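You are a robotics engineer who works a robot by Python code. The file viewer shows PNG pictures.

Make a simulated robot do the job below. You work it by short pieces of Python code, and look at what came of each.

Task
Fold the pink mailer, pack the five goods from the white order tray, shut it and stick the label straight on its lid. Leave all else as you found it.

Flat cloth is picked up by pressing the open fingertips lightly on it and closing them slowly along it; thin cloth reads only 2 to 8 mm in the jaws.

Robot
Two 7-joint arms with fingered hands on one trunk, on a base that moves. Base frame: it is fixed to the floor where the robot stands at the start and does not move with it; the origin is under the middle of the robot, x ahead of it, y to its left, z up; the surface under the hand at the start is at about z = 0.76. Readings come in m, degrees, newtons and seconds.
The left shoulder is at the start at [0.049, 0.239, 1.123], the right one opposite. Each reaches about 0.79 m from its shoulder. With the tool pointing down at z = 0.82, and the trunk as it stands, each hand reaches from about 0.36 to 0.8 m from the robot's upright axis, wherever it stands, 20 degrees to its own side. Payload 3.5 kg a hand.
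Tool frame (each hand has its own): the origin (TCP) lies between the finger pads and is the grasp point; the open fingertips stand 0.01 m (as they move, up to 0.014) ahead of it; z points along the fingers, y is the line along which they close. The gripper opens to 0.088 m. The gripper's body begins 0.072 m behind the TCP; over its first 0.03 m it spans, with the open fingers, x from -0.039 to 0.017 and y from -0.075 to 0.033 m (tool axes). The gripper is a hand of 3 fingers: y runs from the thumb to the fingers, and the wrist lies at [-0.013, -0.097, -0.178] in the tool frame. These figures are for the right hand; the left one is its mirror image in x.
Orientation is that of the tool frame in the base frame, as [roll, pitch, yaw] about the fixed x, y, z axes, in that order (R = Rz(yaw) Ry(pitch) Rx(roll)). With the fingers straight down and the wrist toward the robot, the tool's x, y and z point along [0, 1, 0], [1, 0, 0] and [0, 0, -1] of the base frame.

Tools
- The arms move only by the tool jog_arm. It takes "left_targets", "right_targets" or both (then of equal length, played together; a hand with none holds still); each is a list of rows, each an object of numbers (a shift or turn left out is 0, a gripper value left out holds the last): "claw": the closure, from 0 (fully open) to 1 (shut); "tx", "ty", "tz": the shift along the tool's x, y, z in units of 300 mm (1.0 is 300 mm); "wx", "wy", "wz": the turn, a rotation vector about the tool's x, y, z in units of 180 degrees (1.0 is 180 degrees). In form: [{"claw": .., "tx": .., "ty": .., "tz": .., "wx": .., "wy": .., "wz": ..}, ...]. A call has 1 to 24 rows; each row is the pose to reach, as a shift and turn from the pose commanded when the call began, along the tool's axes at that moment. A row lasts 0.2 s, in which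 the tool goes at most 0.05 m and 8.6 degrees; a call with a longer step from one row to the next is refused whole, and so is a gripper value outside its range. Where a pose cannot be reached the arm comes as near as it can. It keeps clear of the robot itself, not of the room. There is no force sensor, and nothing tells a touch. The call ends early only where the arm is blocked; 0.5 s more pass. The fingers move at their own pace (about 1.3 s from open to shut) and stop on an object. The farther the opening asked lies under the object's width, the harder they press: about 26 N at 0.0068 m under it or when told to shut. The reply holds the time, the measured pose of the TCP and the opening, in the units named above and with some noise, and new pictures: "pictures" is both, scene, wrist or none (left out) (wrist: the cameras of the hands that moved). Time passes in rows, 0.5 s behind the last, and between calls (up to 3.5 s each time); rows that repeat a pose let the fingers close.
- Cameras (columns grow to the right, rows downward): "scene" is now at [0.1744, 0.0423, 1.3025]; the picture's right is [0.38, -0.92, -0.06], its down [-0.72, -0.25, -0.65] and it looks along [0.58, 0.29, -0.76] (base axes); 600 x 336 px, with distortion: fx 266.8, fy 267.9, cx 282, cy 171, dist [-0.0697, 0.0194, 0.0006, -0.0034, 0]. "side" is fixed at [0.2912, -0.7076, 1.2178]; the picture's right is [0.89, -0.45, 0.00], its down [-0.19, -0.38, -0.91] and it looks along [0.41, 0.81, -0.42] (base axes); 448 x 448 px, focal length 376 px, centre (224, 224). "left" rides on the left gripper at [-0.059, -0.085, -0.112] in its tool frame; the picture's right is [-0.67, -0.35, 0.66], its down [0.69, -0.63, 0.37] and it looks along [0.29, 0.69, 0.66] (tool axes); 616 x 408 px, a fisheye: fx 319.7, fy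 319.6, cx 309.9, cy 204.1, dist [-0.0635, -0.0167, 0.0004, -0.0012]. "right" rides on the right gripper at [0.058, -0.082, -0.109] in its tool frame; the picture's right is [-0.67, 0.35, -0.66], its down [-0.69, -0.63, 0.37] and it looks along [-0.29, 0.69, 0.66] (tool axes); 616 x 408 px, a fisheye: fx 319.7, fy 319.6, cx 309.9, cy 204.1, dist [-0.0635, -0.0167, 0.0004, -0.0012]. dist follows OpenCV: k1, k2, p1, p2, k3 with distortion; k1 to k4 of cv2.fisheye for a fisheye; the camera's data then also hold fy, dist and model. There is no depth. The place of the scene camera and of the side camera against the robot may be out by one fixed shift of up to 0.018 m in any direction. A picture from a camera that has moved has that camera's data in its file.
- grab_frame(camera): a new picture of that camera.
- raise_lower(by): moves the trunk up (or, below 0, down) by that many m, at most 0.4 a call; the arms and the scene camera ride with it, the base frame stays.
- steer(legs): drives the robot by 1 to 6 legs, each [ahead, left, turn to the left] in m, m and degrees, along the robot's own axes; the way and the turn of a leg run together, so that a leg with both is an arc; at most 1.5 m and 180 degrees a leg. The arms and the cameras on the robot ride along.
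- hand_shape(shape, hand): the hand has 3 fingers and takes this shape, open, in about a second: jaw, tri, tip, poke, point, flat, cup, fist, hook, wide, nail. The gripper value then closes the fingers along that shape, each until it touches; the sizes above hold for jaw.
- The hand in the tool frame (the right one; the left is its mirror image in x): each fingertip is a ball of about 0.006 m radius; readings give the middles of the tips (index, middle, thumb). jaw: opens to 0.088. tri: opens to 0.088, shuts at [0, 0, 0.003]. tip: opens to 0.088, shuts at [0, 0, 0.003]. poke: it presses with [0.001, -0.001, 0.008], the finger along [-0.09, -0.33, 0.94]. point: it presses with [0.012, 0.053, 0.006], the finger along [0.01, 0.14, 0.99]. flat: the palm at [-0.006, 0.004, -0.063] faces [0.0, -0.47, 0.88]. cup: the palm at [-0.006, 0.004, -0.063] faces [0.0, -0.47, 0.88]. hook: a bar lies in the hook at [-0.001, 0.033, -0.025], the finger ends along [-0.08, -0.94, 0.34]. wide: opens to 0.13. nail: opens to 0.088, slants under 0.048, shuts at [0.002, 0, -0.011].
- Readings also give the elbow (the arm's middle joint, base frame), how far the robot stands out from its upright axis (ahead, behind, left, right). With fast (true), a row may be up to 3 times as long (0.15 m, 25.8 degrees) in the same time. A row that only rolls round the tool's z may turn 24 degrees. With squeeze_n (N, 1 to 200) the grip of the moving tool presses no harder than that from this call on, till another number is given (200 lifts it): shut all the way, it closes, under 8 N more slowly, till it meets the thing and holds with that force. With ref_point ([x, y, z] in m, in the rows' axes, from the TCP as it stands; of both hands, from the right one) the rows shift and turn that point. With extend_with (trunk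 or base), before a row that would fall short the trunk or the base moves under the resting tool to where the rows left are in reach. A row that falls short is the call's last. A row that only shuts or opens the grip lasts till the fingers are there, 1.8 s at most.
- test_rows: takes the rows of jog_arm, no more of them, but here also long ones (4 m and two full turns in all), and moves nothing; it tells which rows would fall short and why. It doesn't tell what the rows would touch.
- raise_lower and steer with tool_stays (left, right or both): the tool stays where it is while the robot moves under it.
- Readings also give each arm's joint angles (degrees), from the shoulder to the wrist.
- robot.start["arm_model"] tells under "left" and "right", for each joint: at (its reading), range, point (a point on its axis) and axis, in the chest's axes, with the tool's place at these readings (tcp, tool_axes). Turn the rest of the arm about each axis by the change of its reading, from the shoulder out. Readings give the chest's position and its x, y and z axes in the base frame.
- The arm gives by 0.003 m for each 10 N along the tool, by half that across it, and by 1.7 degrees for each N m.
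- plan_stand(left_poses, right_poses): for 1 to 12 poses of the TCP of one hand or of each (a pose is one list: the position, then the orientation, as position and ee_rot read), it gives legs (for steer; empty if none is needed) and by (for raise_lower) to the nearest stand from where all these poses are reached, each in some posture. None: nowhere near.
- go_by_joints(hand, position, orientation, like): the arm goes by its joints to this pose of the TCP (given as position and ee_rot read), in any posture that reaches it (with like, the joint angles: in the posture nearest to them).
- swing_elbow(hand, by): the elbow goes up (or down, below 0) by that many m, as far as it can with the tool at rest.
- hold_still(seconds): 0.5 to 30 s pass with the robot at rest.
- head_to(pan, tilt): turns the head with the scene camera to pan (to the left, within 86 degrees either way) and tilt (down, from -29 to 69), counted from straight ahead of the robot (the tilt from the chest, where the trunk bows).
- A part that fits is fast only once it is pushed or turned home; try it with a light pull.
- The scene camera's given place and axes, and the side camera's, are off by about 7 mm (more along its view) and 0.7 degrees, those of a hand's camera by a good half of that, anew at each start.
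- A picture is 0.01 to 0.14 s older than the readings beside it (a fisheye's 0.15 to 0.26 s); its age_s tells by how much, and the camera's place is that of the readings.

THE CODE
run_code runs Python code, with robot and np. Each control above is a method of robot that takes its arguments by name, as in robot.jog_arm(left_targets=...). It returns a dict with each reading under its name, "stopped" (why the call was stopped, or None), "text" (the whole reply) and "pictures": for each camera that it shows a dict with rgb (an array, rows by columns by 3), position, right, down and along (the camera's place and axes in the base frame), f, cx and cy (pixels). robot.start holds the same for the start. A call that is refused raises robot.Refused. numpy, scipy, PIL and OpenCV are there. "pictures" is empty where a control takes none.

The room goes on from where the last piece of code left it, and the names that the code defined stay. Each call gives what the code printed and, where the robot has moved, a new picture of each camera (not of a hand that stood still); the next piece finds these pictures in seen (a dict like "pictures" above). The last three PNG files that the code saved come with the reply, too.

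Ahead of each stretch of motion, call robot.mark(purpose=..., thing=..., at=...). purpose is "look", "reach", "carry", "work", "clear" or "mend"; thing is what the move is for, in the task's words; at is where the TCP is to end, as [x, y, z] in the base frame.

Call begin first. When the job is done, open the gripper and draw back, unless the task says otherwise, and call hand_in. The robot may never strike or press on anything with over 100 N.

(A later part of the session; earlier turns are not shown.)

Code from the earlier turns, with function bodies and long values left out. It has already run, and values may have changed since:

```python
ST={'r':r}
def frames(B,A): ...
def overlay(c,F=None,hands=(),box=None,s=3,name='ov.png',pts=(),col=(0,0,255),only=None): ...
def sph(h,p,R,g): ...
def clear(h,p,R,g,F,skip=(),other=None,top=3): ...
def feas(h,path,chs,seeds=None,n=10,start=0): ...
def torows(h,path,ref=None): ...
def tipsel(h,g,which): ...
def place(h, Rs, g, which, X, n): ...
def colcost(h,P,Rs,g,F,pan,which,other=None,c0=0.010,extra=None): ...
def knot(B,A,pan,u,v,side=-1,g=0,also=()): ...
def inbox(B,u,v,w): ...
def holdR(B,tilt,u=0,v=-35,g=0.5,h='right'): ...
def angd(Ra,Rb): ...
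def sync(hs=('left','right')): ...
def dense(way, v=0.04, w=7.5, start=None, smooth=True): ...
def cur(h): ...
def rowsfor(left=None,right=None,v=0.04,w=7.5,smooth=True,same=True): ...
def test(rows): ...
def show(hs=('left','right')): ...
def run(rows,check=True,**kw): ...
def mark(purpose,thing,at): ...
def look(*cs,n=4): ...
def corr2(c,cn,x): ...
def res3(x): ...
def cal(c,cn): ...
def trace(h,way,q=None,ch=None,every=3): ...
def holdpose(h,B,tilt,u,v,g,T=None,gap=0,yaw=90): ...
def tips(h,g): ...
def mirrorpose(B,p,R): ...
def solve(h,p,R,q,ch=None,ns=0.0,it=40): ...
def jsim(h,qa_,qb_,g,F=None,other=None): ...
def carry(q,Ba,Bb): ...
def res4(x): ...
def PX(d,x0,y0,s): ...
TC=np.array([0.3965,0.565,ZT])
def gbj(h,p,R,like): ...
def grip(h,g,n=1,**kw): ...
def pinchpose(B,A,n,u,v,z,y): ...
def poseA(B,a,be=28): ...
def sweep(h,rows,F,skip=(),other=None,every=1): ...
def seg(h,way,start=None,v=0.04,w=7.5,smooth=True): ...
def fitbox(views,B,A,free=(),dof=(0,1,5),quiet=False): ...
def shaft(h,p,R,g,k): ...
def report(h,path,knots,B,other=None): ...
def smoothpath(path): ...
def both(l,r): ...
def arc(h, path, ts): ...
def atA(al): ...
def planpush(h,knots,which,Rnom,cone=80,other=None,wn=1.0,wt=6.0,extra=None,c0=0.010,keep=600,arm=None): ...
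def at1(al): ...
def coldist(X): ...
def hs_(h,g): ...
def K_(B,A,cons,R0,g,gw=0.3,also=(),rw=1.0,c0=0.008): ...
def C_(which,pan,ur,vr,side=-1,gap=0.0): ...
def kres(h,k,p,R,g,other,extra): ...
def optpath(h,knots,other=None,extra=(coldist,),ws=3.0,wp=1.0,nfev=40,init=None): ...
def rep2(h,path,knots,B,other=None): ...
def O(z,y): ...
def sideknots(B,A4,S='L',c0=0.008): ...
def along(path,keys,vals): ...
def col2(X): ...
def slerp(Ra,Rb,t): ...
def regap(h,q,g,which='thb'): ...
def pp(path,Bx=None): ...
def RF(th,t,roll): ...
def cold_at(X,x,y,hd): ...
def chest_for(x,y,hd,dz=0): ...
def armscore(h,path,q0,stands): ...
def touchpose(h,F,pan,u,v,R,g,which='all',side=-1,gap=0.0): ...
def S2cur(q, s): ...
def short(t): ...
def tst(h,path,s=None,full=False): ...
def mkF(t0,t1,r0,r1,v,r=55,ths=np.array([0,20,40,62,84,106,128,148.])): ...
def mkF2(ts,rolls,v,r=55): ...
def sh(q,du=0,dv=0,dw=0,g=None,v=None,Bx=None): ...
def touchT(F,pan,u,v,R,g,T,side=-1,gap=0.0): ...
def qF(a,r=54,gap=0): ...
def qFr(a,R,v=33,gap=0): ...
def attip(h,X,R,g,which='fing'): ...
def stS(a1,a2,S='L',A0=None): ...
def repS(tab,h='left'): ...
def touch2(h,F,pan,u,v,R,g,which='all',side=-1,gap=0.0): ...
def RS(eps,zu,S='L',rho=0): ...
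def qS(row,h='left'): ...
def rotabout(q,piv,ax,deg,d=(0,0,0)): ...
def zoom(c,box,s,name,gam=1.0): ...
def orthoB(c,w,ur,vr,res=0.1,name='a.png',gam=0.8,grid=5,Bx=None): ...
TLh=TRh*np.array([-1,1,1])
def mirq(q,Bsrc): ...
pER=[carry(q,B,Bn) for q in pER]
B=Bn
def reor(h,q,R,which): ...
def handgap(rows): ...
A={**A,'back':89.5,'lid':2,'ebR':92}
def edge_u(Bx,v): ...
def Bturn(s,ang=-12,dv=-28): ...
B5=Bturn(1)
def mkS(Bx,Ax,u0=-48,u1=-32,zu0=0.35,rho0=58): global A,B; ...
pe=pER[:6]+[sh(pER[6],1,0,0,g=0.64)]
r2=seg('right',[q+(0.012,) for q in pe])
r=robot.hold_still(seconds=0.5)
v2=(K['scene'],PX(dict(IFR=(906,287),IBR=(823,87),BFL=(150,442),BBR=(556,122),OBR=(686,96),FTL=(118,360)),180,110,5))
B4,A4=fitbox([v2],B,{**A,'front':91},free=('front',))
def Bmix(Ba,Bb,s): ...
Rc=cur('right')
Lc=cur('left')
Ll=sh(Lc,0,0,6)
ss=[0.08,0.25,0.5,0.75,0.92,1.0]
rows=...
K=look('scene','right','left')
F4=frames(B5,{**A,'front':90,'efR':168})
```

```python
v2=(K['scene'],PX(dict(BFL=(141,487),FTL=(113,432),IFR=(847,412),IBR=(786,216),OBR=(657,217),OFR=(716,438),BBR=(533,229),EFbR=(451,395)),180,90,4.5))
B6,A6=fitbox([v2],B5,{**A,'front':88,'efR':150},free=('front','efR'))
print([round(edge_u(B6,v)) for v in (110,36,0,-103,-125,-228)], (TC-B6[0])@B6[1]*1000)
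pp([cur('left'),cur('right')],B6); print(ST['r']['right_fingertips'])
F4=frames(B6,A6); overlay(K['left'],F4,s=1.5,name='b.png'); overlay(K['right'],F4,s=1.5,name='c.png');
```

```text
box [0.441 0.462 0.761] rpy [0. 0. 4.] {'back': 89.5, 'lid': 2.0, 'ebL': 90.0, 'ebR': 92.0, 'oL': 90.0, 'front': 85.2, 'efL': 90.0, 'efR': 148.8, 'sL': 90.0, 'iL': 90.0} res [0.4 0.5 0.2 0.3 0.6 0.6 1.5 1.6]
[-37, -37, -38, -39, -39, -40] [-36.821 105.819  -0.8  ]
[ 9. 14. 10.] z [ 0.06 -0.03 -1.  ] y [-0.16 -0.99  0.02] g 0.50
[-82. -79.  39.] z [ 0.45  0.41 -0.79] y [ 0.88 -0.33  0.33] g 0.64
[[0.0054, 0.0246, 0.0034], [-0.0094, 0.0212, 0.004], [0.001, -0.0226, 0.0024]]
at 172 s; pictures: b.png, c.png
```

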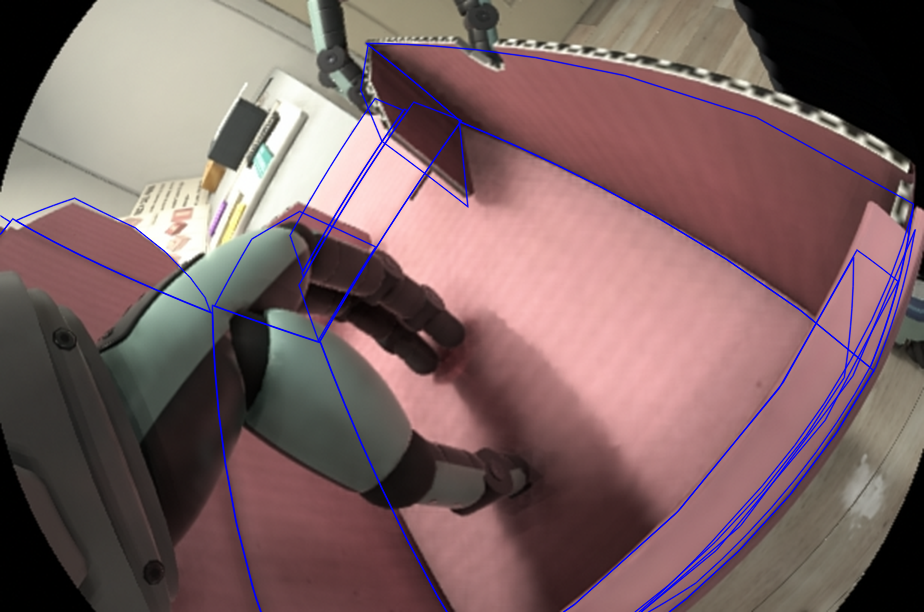

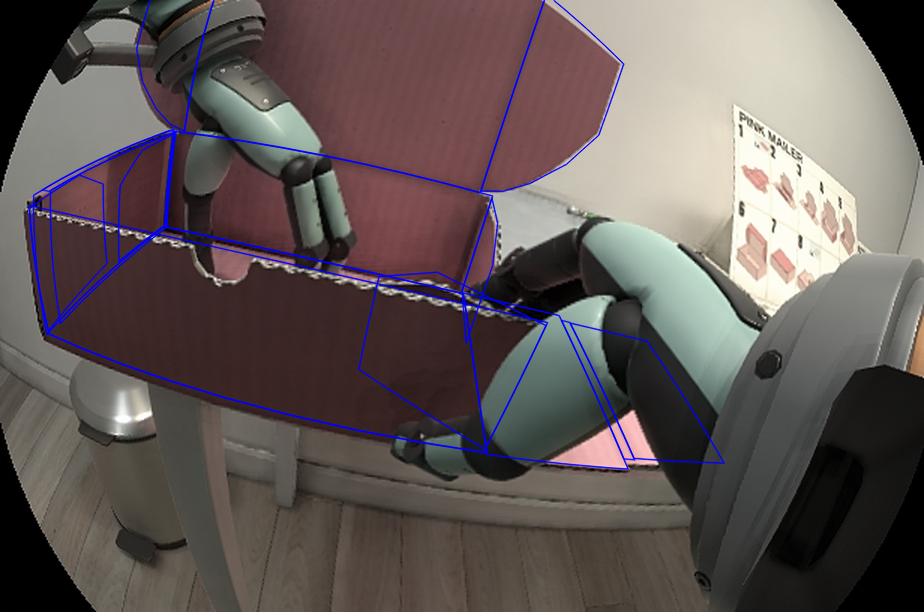

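```python
Lc=cur('left'); rows={'left':[sh(Lc,0,0,2),sh(Lc,0,0,5),sh(Lc,0,3,10)]}
mark('carry','pink mailer: turn so the right flap overhangs',cur('right')[0]); ok=run(rows); show(('right',)); print(ST['r']['right_fingertips'])
K=look('scene','right','left')
overlay(K['scene'],frames(B6,A6),box=(180,90,400,240),s=4.5,name='a.png');
```

```text
left p [0.449 0.48  0.781] dp mm [ 0.6  0.6 -0.2] dR 0.1 w 0.0431 q [52.3, 16.1, -27.7, 74.5, 96.6, -99.2, -33.2]
t 173.8 chest [-0.0416, 0.4194, 1.1216] None
right p [0.366 0.376 0.798] dp mm [ 1.5 -0.7 -2.2] dR 0.2 w 0.0312 q [4.1, 19.3, -37.3, 128.5, -9.1, -71.4, 97.1]
t 173.8 chest [-0.0416, 0.4194, 1.1216] None
[[0.0055, 0.0219, 0.0033], [-0.0092, 0.022, 0.0029], [0.001, -0.0226, 0.0024]]
at 174 s; pictures: scene, left, side, a.png
```

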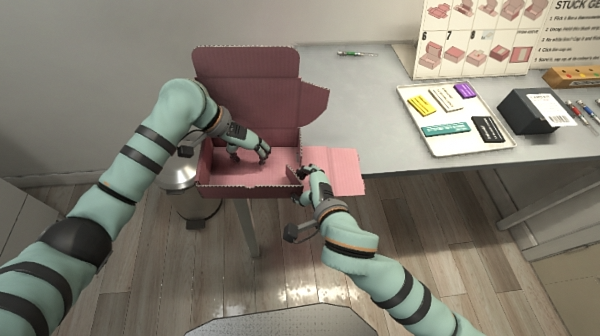

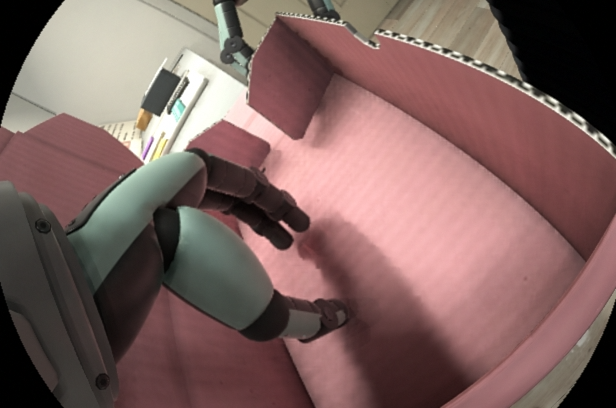

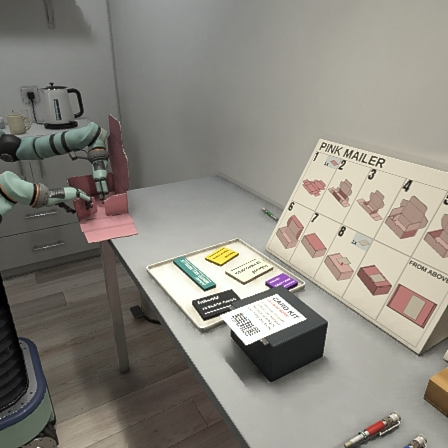

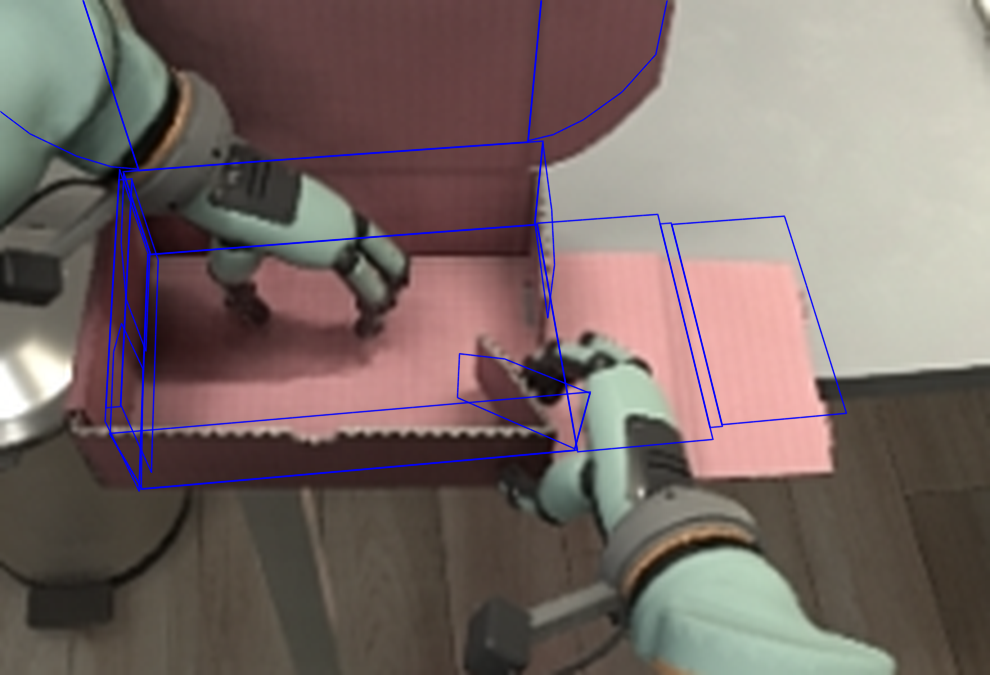

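```python
v2=(K['scene'],PX(dict(BFL=(105,486),FTL=(77,430),IFR=(832,471),IBR=(792,262),OBR=(662,253),BBR=(530,256),EFL=(0,0)),180,90,4.5)); v2[1].pop('EFL')
B7,A7=fitbox([v2],B6,{**A,'front':86,'efR':120},free=('front',))
print([round(edge_u(B7,v)) for v in (110,36,0,-103,-125,-228)], (TC-B7[0])@B7[1]*1000)
pp([cur('left'),cur('right')],B7)
F4=frames(B7,A7); overlay(K['left'],F4,s=1.5,name='b.png'); overlay(K['right'],F4,s=1.5,name='c.png');
```

```text
box [0.431 0.471 0.761] rpy [ 0.   0.  -1.4] {'back': 89.5, 'lid': 2.0, 'ebL': 90.0, 'ebR': 92.0, 'oL': 90.0, 'front': 86.6, 'efL': 90.0, 'efR': 120.0, 'sL': 90.0, 'iL': 90.0} res [0.7 0.9 0.2 0.2 0.4 1.7]
[-39, -32, -29, -20, -18, -9] [-37.109  93.091  -0.8  ]
[17.  9. 20.] z [ 0.07 -0.02 -1.  ] y [-0.07 -1.    0.02] g 0.50
[-64. -96.  39.] z [ 0.41  0.45 -0.79] y [ 0.91 -0.25  0.33] g 0.64
at 174 s; pictures: b.png, c.png
```

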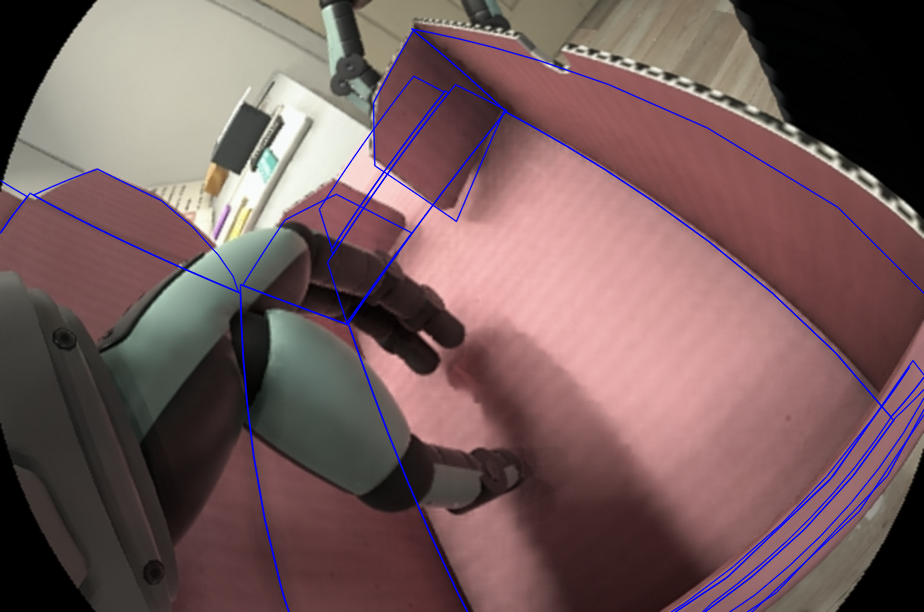

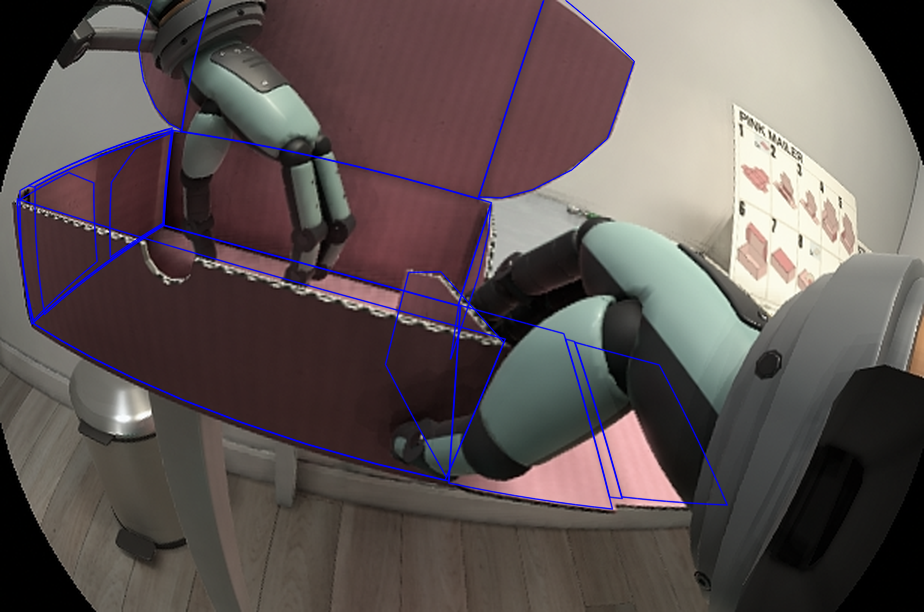

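```python
pER=[carry(q,B,B7) for q in pER]; B=B7; A={**A,'front':86,'efR':117}; F=frames(B,A)
qhL=holdpose('left',B,10,16,34,0.5,TLh,-0.005); HLs=sph('left',*qhL); print(clear('left',*qhL,F,skip=('base','table')),clear('left',*cur('left'),F,skip=('base','table')))
ll=seg('left',[sh(qhL,0,0,13,v=0.02),sh(qhL,0,0,7,v=0.01),sh(qhL,v=0.005)])
Rc=cur('right')
way=[sh(pER[4],0,-2,0,g=0.36,v=0.012),sh(pER[3],0,-6,2,g=0.3,v=0.018),sh(pER[2],0,-20,10,g=0.3,v=0.025)]
r1=seg('right',way); pp([Rc]+r1)
rows=both(ll,[Rc]*(len(ll)-1)+r1)
mark('clear','pink mailer: front-right ear (left hand holds the base)',r1[-1][0]); ok=run(rows)
K=look('scene','right','left'); F4=frames(B,{**A,'efR':95})
overlay(K['scene'],F4,box=(180,90,400,240),s=4.5,name='a.png');overlay(K['left'],F4,box=(130,0,400,250),s=3.5,name='b.png');overlay(K['right'],F4,s=1.5,name='c.png');
```

```text
[(16.6, 'oL', 'cam'), (16.6, 'sL', 'cam'), (19.3, 'iL', 'cam')] [(-5.8, 'dL', 'wr'), (-4.9, 'lid', 'wr'), (-3.4, 'tuck', 'wr')]
[-64. -96.  39.] z [ 0.41  0.45 -0.79] y [ 0.91 -0.25  0.33] g 0.64
[ -62. -100.   36.] z [ 0.39  0.41 -0.83] y [ 0.92 -0.21  0.33] g 0.50
[ -62. -108.   34.] z [ 0.36  0.36 -0.86] y [ 0.93 -0.18  0.32] g 0.37
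[ -66. -122.   34.] z [ 0.34  0.29 -0.89] y [ 0.94 -0.15  0.31] g 0.32
[ -74. -139.   35.] z [ 0.33  0.22 -0.92] y [ 0.94 -0.15  0.3 ] g 0.30
[ -84. -160.   40.] z [ 0.32  0.14 -0.94] y [ 0.94 -0.17  0.3 ] g 0.30
left p [0.448 0.504 0.774] dp mm [-0.6 -0.5  7.7] dR 0.4 w 0.0438 q [46.2, 18.8, -25.8, 81.8, 90.1, -93.5, -36.0]
right p [0.344 0.312 0.801] dp mm [ 1.1 -1.3 -1. ] dR 0.2 w 0.0636 q [2.8, 20.2, -33.8, 136.0, 1.8, -94.1, 85.7]
t 176.0 chest [-0.0461, 0.4177, 1.1223] None
at 176 s; pictures: scene, right, left, side, a.png, b.png, c.png
```

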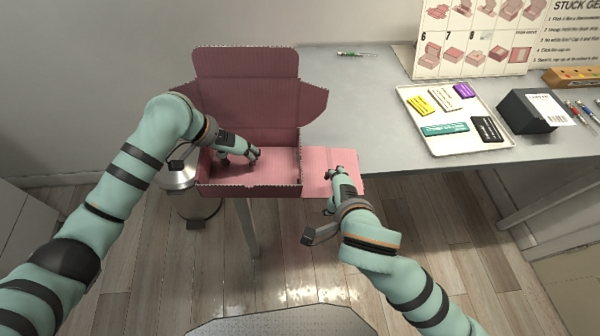

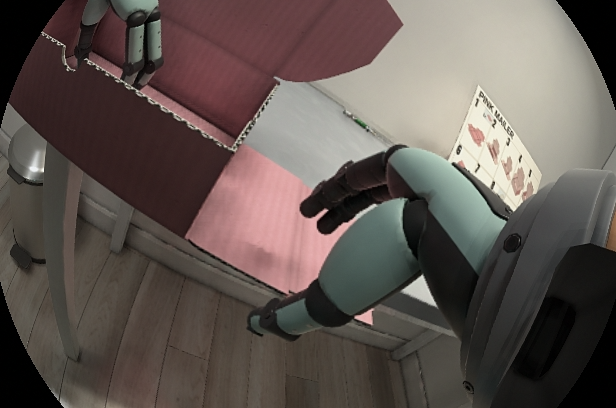

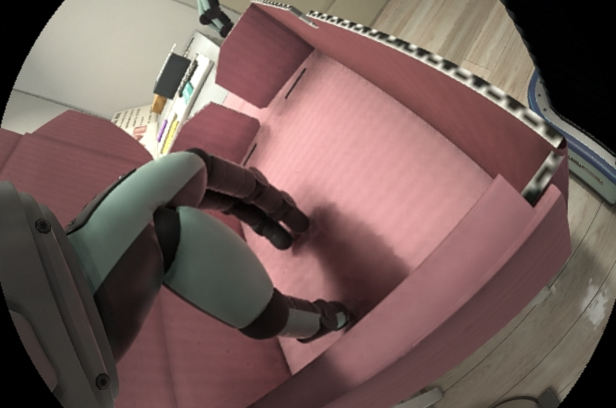

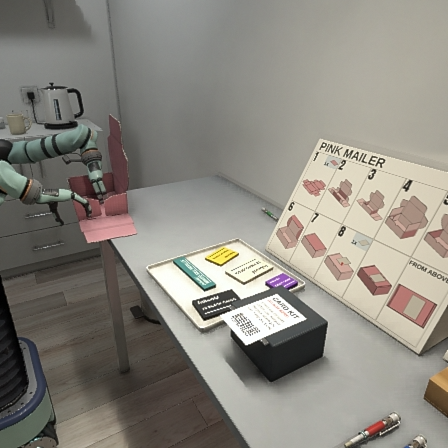

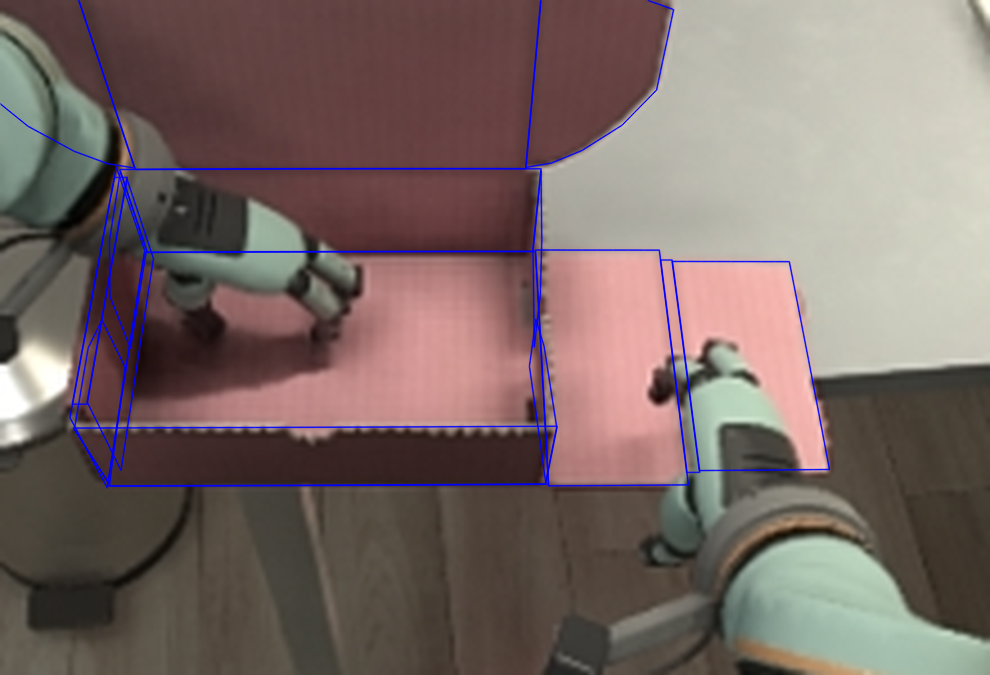

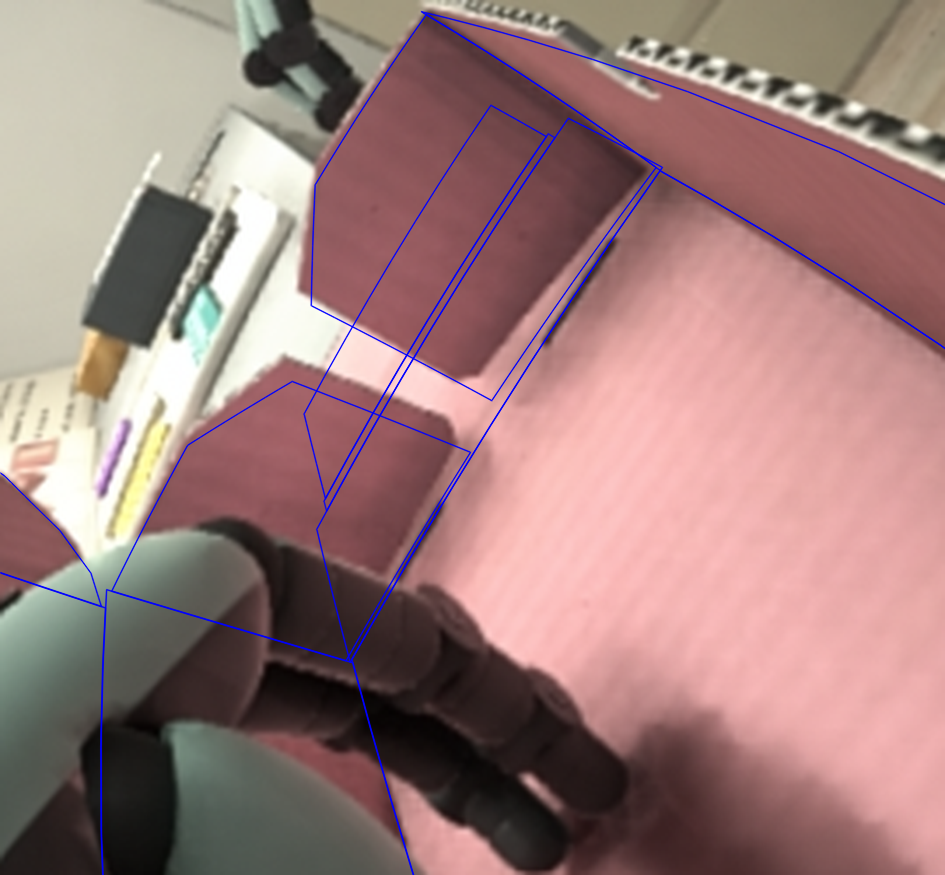

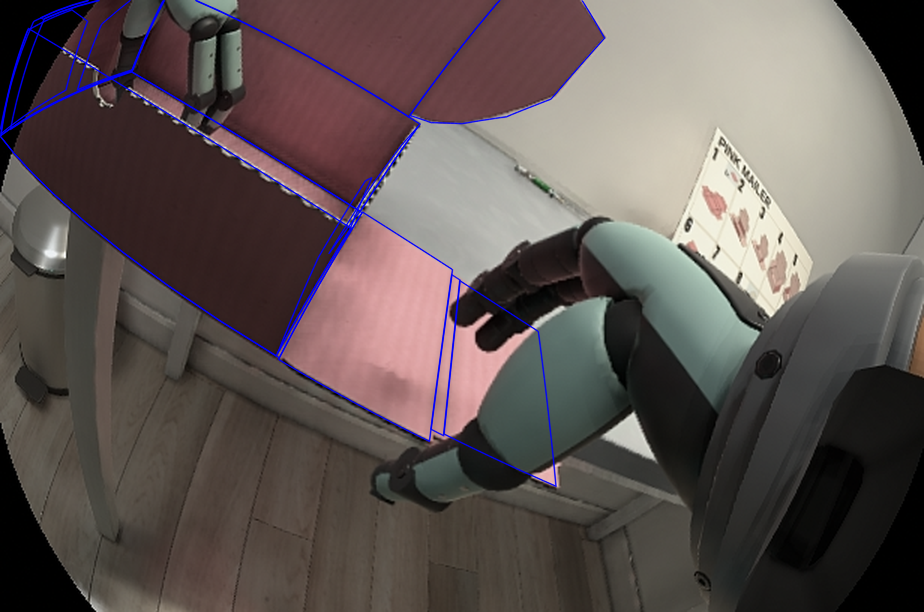

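```python
A={**A,'front':85,'efR':89,'ebR':89,'back':89}; F=frames(B,A)
zu0,rho0,u0,u1=0.35,58,-45,-32
tabR=np.array([
 (0,0,15,zu0,42,u0,.38,rho0),(15,12,15,zu0,42,u0,.38,rho0*.9),(30,25,11,zu0*.95,41,u0,.38,rho0*.75),(45,37,3,zu0*.85,40,u0*.8+u1*.2,.38,rho0*.55),(60,48,-9,zu0*.7,40,u0*.55+u1*.45,.38,rho0*.35),(75,53,-22,zu0*.55,40,u0*.3+u1*.7,.38,rho0*.2),(88,60,-36,.14,42,u1,.38,rho0*.08),(90,90,-55,.08,43,u1,.40,0),(90,120,-68,.05,43,u1+1,.55,0),(90,145,-76,.04,43,u1+2,.69,0),(90,160,-79,.04,46,u1+2,.75,0)])
pSR=repS(tabR,'right')
Rc=cur('right')
way=[(inbox(B,-135,-205,25),slerp(Rc[1],pSR[0][1],0.4),0.34),(inbox(B,-140,-232,-18),slerp(Rc[1],pSR[0][1],0.85),0.38),sh(pSR[0],-25,-8,-16),sh(pSR[0],0,0,-9,v=0.025)]
r1=seg('right',way); print(len(r1),sweep('right',{'right':r1},F))
r2=seg('right',[q+(0.018,) for q in pSR[:7]],start=r1[-1])
print(test({'right':r1+r2}))
low=[(inbox(B,-32,-106,13),RS(-73,0.03,'R'),0.78),(inbox(B,-32,-108.5,8),RS(-73,0.03,'R'),0.9),(inbox(B,-32,-108.5,7),RS(-73,0.03,'R'),0.6)]
for q in low: print(clear('right',*q,frames(B,stS(90,180,'R')),skip=('iR','oR','sR','efR'),other=HLs,top=4))
```

```text
[0. 0.] [ -73. -216.  -27.] thumb on outer [ -98. -201.  -42.] fing on inner [ -45. -228.  -13.] [(23.8, 'table', 'mid'), (33.5, 'table', 'idx')]
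[15. 12.] [ -71. -214.   12.] thumb on outer [ -95. -194.  -29.] fing on inner [ -45. -228.  -12.] [(32.8, 'table', 'mid'), (34.6, 'sR', 'thb')]
[30. 25.] [ -68. -197.   45.] thumb on outer [ -89. -185.  -17.] fing on inner [ -45. -227.  -10.] [(21.9, 'sR', 'thb'), (23.2, 'iR', 'thb')]
[45. 37.] [ -61. -172.   67.] thumb on outer [ -77. -175.  -11.] fing on inner [ -42. -226.   -9.] [(9.5, 'sR', 'thb'), (14.2, 'iR', 'thb')]
[60. 48.] [ -52. -145.   77.] thumb on outer [ -63. -167.   -8.] fing on inner [ -39. -226.   -8.] [(-2.4, 'other:cam', 'mid'), (7.4, 'sR', 'thb')]
[75. 53.] [ -45. -121.   81.] thumb on outer [ -51. -162.   -7.] fing on inner [ -36. -226.   -7.] [(-4.0, 'other:cam', 'mid'), (9.4, 'sR', 'thb')]
[88. 60.] [-37. -98.  79.] thumb on outer [ -39. -160.   -5.] fing on inner [ -32. -228.   -7.] [(-5.1, 'other:cam', 'palm'), (0.8, 'efR', 'thb')]
[90. 90.] [-34. -90.  66.] thumb on outer [ -34. -155.   -6.] fing on inner [ -32. -229.   -7.] [(-12.7, 'other:cam', 'palm'), (1.0, 'efR', 'thb')]
[ 90. 120.] [-33. -88.  51.] thumb on outer [ -33. -149.   -2.] fing on inner [ -31. -229.   -7.] [(-17.3, 'other:cam', 'palm'), (-3.1, 'efR', 'thb')]
[ 90. 145.] [-32. -93.  39.] thumb on outer [ -32. -142.   -2.] fing on inner [ -30. -229.   -7.] [(-22.4, 'other:cam', 'palm'), (-3.0, 'efR', 'thb')]
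[ 90. 160.] [-32. -98.  30.] thumb on outer [ -32. -134.   -5.] fing on inner [ -30. -232.   -7.] [(-26.4, 'other:cam', 'palm'), (0.1, 'efR', 'thb')]
13 [((9.0, 'iR', 'idx'), 12), ((16.9, 'iR', 'idx'), 11), ((27.0, 'iR', 'mid'), 10)]
every row is in reach
[(1.6, 'sR', 'palm'), (1.9, 'oR', 'palm'), (2.1, 'iR', 'palm'), (4.2, 'efR', 'palm')]
[(-3.4, 'oR', 'palm'), (-3.4, 'sR', 'palm'), (-1.4, 'iR', 'palm'), (-0.8, 'efR', 'palm')]
[(-4.4, 'oR', 'palm'), (-4.4, 'sR', 'palm'), (-2.1, 'iR', 'palm'), (-1.8, 'efR', 'palm')]
at 176 s; pictures: scene, side
```

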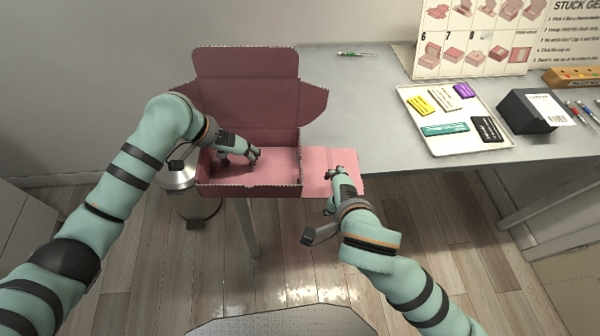

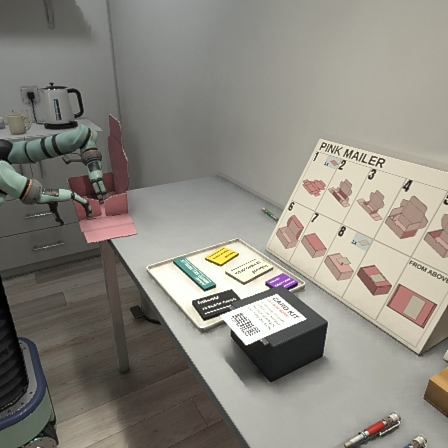

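```python
print(min(min(handgap({'left':[cur('left')],'right':[q]})) for q in pSR))
mark('reach','pink mailer: right side wall',r1[-1][0]); ok=run({'right':r1},squeeze_n=10)
if ok:
    mark('work','pink mailer: raise right side wall',r2[-1][0]); ok=run({'right':r2}); show(('left',)); print(ST['r']['right_fingertips'])
K=look('scene','right','left')
F4=frames(B,stS(88,60,'R'))
overlay(K['scene'],F4,box=(180,90,400,240),s=4.5,name='a.png');overlay(K['left'],F4,box=(130,0,400,250),s=3.5,name='b.png');overlay(K['right'],F4,s=1.5,name='c.png');
```

```text
55
right p [0.354 0.255 0.726] dp mm [ 0.6 -1.5  0.3] dR 0.3 w 0.0535 q [0.6, 11.4, -5.2, 63.6, -34.1, 81.1, 73.6]
t 179.2 chest [-0.0442, 0.4192, 1.1218] None
right p [0.391 0.372 0.839] dp mm [-0.4 -1.5 -0.9] dR 0.2 w 0.0535 q [19.9, 39.7, -24.4, 99.4, -62.0, 50.1, 75.1]
t 183.0 chest [-0.0447, 0.418, 1.121] None
left p [0.448 0.503 0.774] dp mm [ 0.3 -1.1  8.2] dR 0.4 w 0.0416 q [46.1, 18.9, -25.7, 81.9, 90.2, -93.4, -36.3]
t 183.0 chest [-0.0447, 0.418, 1.121] None
[[0.0045, 0.0328, 0.003], [-0.0088, 0.0332, 0.0026], [0.0002, -0.0339, 0.0019]]
at 183 s; pictures: scene, right, side, a.png, b.png, c.png
```

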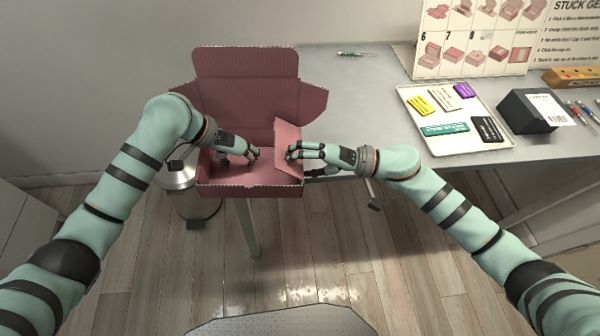

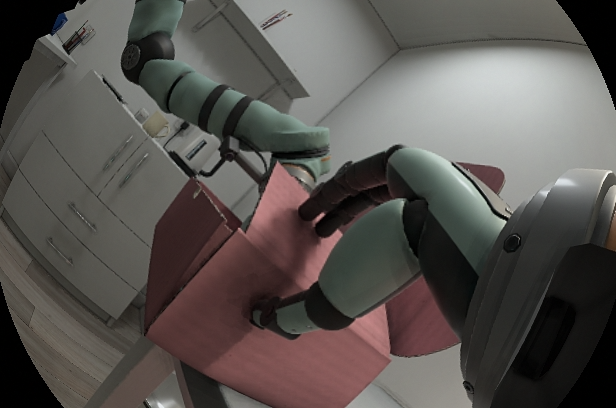

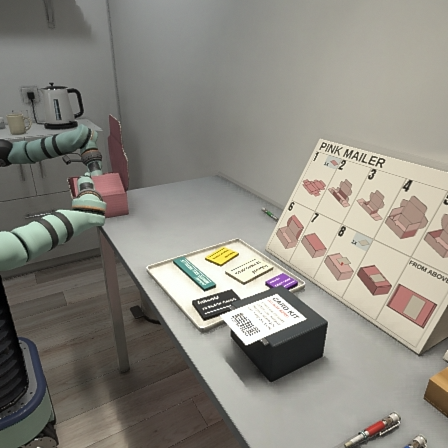

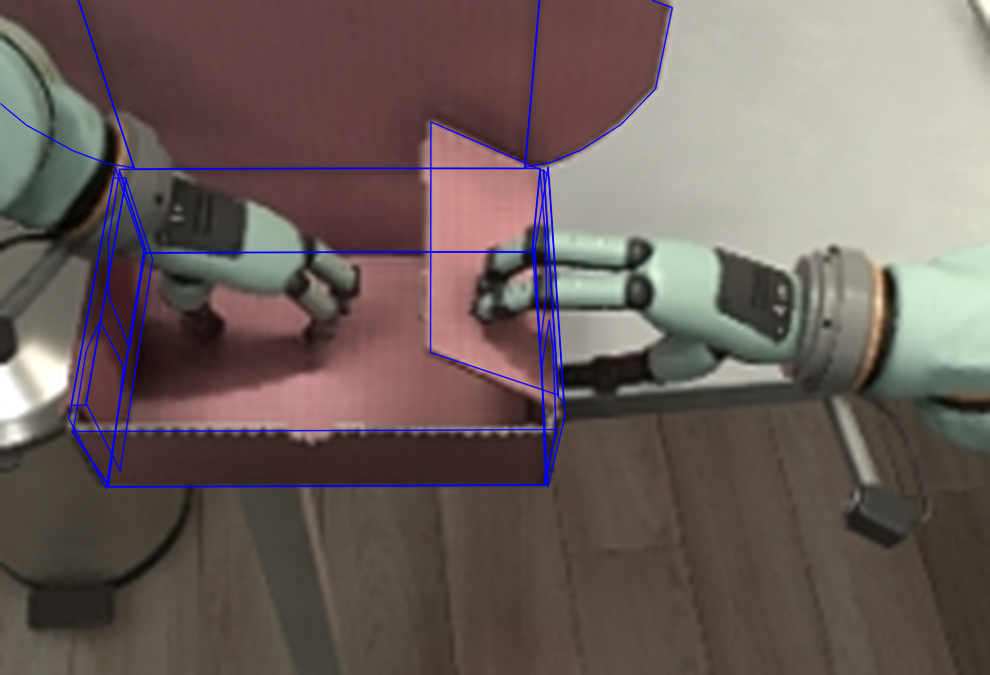

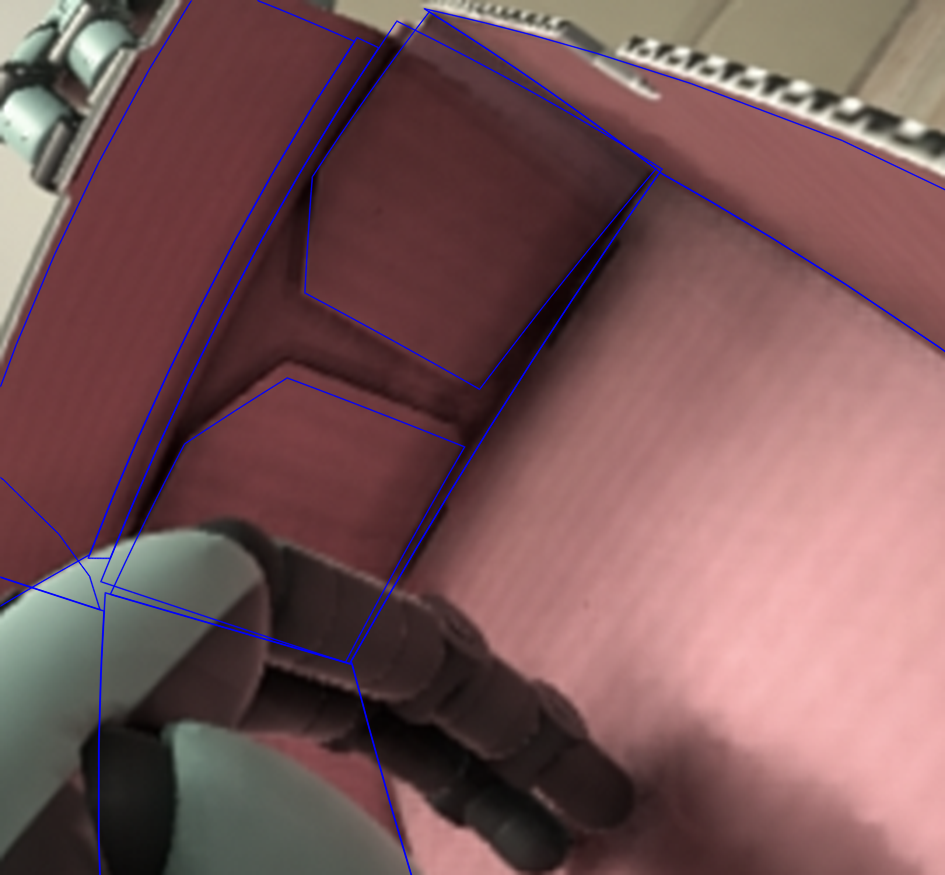

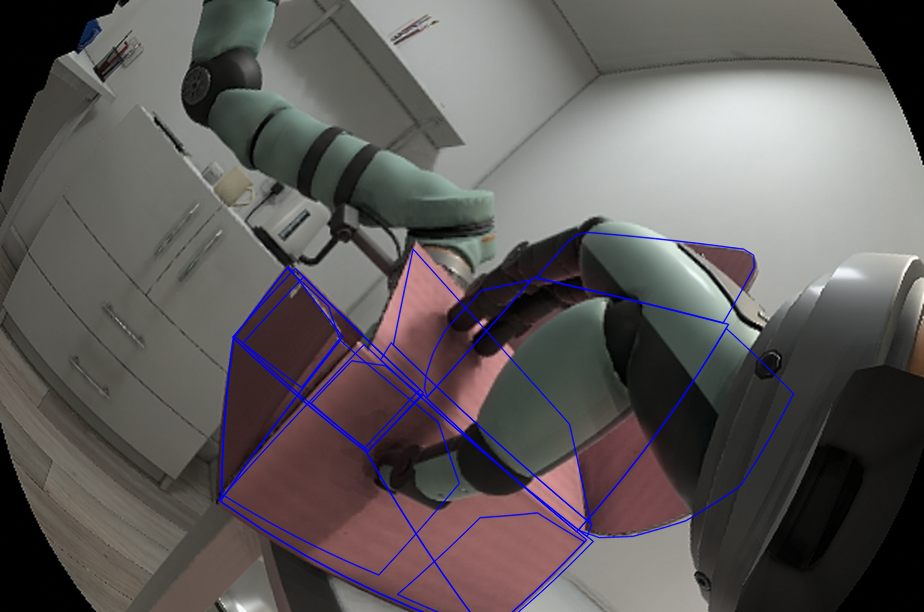

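```python
RtR=RS(-73,0.03,'R')
way=[pSR[7]+(0.012,),pSR[8]+(0.01,),pSR[9]+(0.007,),pSR[10]+(0.006,),(inbox(B,-32,-102,21),RS(-77,0.03,'R'),0.73,0.005),(inbox(B,-32,-105,14),RtR,0.74,0.005)]
r2=seg('right',way); print(len(r2))
mark('work','pink mailer: roll right inner wall down',r2[-1][0]); ok=run({'right':r2},squeeze_n=10); show(('left',)); print(ST['r']['right_fingertips'])
K=look('scene','right','left',n=6)
F4=frames(B,stS(90,165,'R'))
overlay(K['scene'],F4,box=(180,90,400,240),s=4.5,name='a.png');zoom(K['left'],(130,0,400,250),3.8,'b.png',0.7)
```

```text
16
right p [0.397 0.366 0.778] dp mm [ 0.7 -0.8  3.2] dR 0.4 w 0.028 q [44.5, 53.6, -52.0, 101.1, -92.7, 46.3, 114.0]
t 186.8 chest [-0.0431, 0.4177, 1.1215] None
left p [0.448 0.504 0.774] dp mm [ 0.2 -0.6  8.2] dR 0.5 w 0.0415 q [46.1, 18.9, -25.7, 82.0, 90.2, -93.3, -36.3]
t 186.8 chest [-0.0431, 0.4177, 1.1215] None
[[0.005, 0.0207, 0.0038], [-0.0095, 0.0214, 0.0029], [0.0013, -0.01, -0.0005]]
at 187 s; pictures: scene, right, side, a.png, b.png
```

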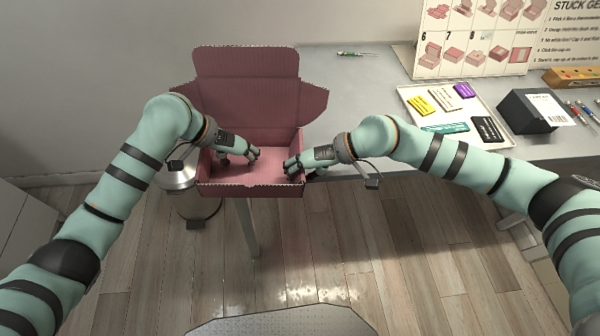

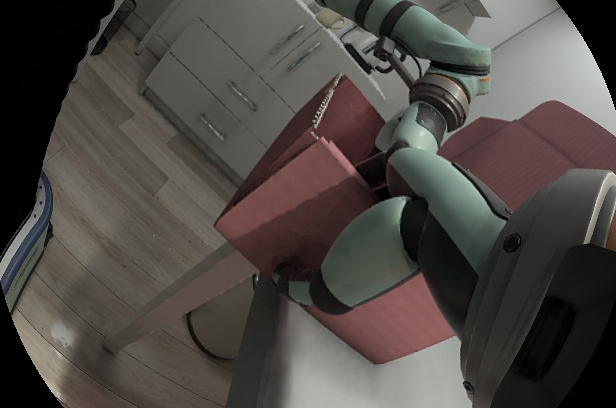

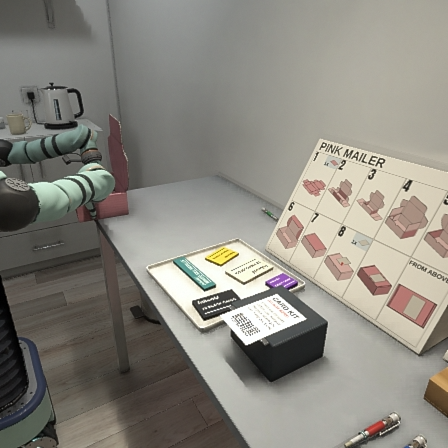

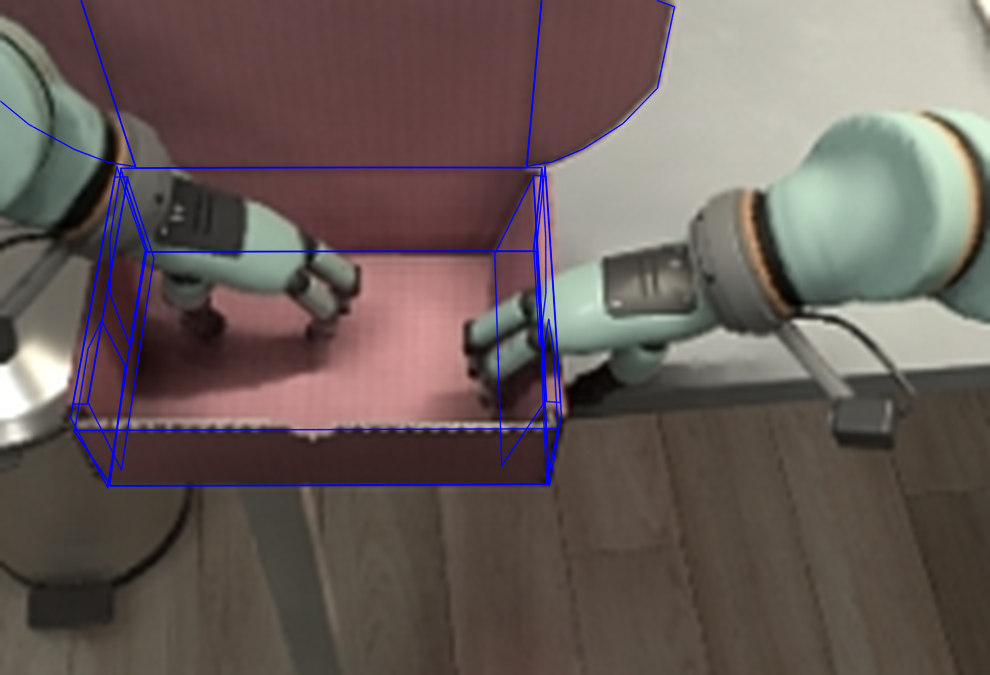

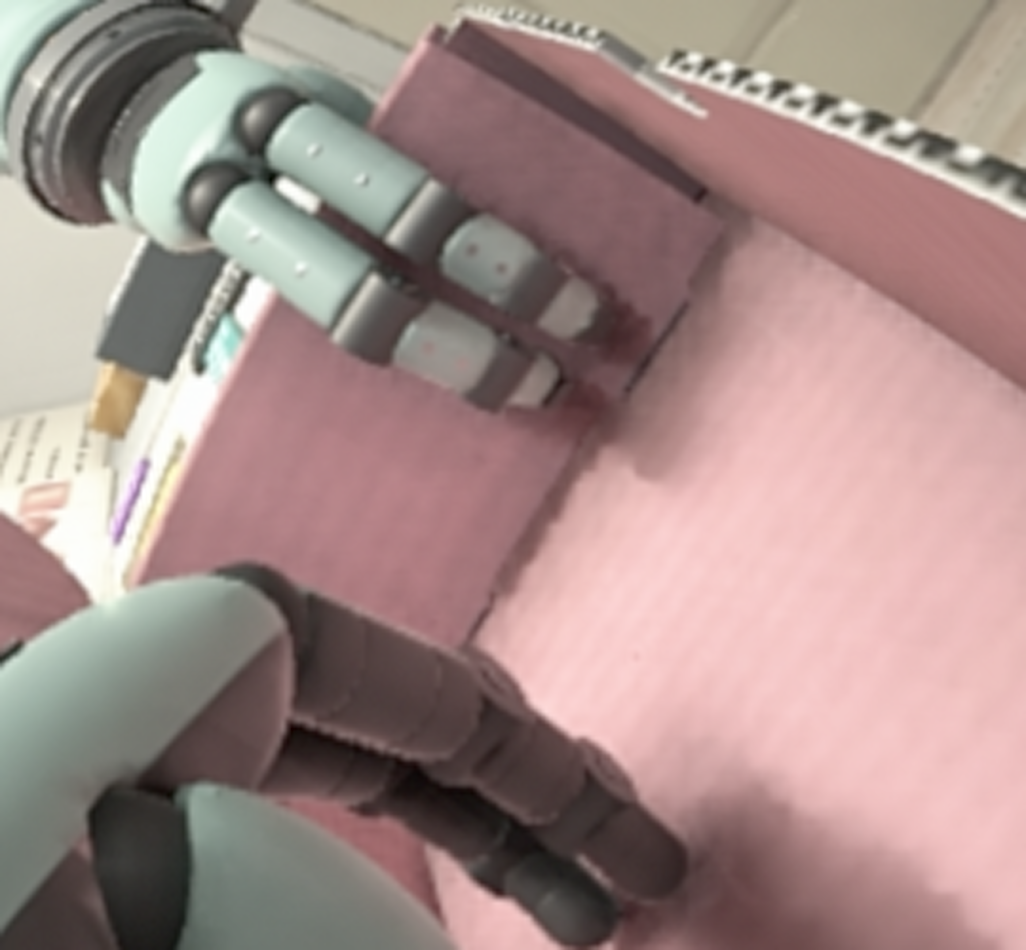

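```python
r2=[(inbox(B,-32,-106.5,15),RtR,0.88),(inbox(B,-32,-108,15),RtR,1.0),(inbox(B,-32,-108.5,15),RtR,1.0),(inbox(B,-32,-108.5,15),RtR,1.0)]
mark('work','pink mailer: press right tabs into slots',inbox(B,-32,-108.5,7)); ok=run({'right':r2},squeeze_n=200); print(ST['r']['right_fingertips'])
K1=look('left',n=8); zoom(K1['left'],(240,30,340,190),6.5,'a.png',0.6)
if ST['r']['right_gripper_width']<0.0145:
    r2=[(inbox(B,-32,-108.5,w),RtR,1.0) for w in (13,10,7,4,1)]
    ok=run({'right':r2},squeeze_n=6); show(('left',)); print(ST['r']['right_fingertips'])
    K2=look('left','right',n=8); zoom(K2['left'],(240,30,340,190),6.5,'b.png',0.6); zoom(K2['right'],(200,110,440,380),3.5,'c.png',0.6)
```

```text
right p [0.397 0.363 0.778] dp mm [ 0.4 -0.2  1.5] dR 0.4 w 0.0238 q [44.3, 53.9, -51.8, 101.2, -92.3, 46.5, 113.4]
t 188.1 chest [-0.0431, 0.4182, 1.1214] None
[[0.0035, 0.0192, 0.0031], [-0.0099, 0.0205, 0.0038], [0.001, -0.009, 0.0003]]
at 189 s; pictures: scene, right, side, a.png
```

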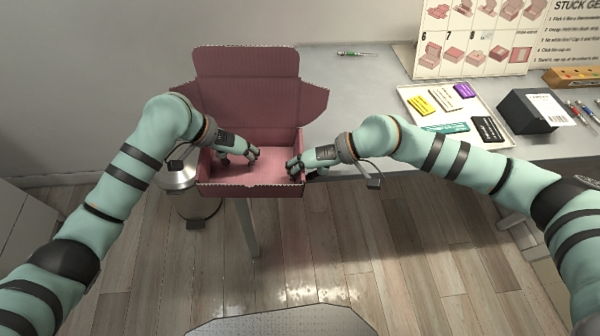

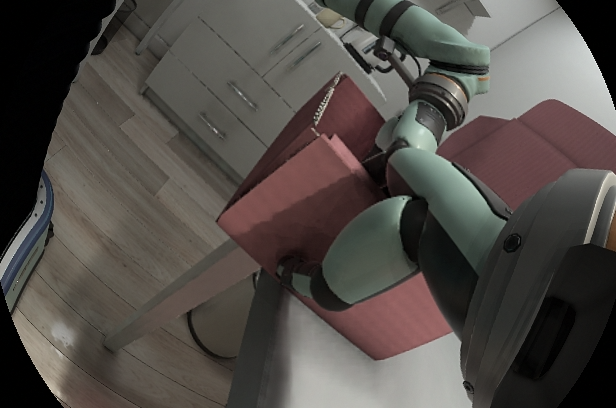

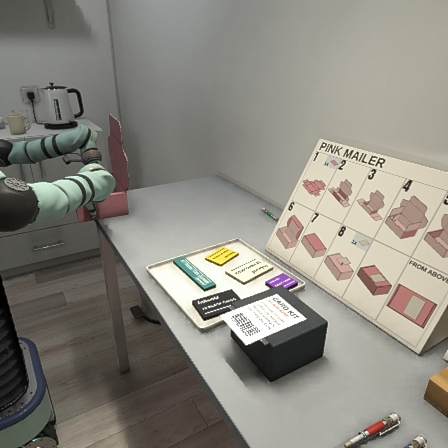

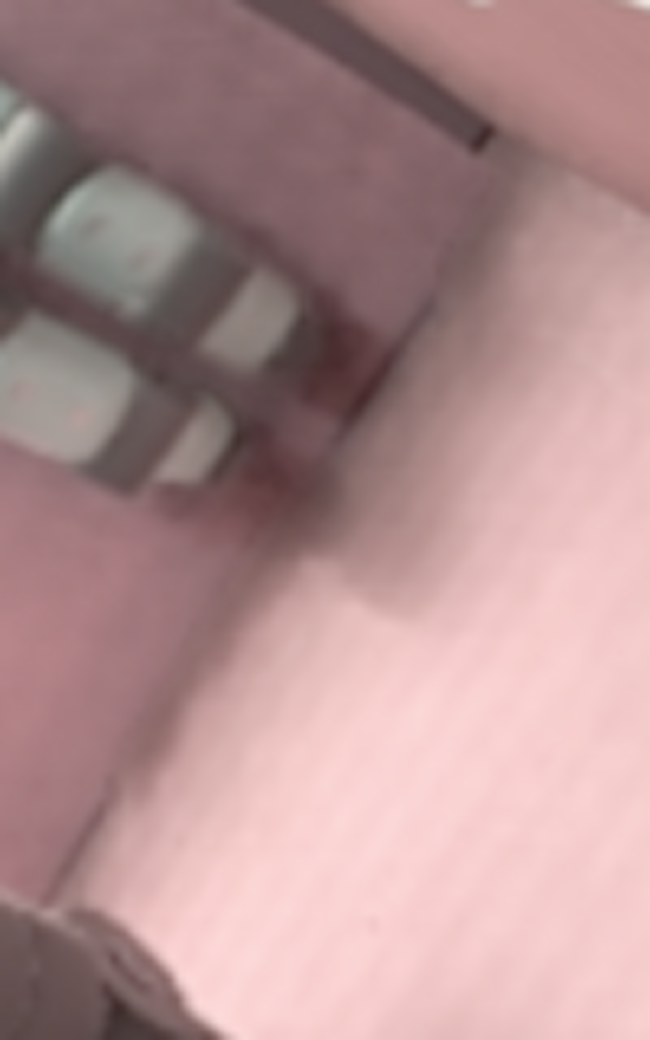

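```python
import inspect
C=look('scene','side','left','right')
for k in C: zoom(C[k],(0,0,C[k]['rgb'].shape[1],C[k]['rgb'].shape[0]),2,k+'.png')
print(ST['r']['text'][:2500])
print(B)
```

```text
t: 188.1
left_position: [0.4496, 0.5053, 0.7734]
left_ee_rot: [178.5, -10.2, -1.5]
left_gripper_width: 0.0419
left_shape: jaw
left_fingertips: [[-0.0035, 0.0254, 0.003], [0.0087, 0.0283, 0.0041], [0.0005, -0.0281, 0.0025]]
left_joint angles: [46.1, 18.9, -25.7, 82.0, 90.2, -93.4, -36.2]
left_elbow: [0.177, 0.7344, 0.8996]
right_position: [0.397, 0.3631, 0.7778]
right_ee_rot: [163.0, 2.0, 178.2]
right_gripper_width: 0.0238
right_shape: jaw
right_fingertips: [[0.0035, 0.0192, 0.0031], [-0.0099, 0.0205, 0.0038], [0.001, -0.009, 0.0003]]
right_joint angles: [44.3, 53.9, -51.8, 101.2, -92.3, 46.5, 113.4]
right_elbow: [0.2187, -0.0009, 0.9746]
right joints allow a turn about the tool's z of: [50.0, -240.0]
trunk travel left (down, up): [-0.2, 0.254]
robot x, y, heading: [-0.064, 0.4122, 5.6]
stands out: [0.57, 0.26, 0.366, 0.516]
chest position: [-0.0431, 0.4182, 1.1214]
chest axes: [[0.9803, 0.0994, -0.1708], [-0.101, 0.9949, -0.0006], [0.1699, 0.0178, 0.9853]]
head pan, tilt: [-8.1, 48.1]
(array([0.431, 0.471, 0.761]), array([[ 1.   ,  0.025,  0.   ],
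       [-0.025,  1.   ,  0.   ],
       [ 0.   ,  0.   ,  1.   ]]))
at 189 s; pictures: side.png, left.png, right.png
```

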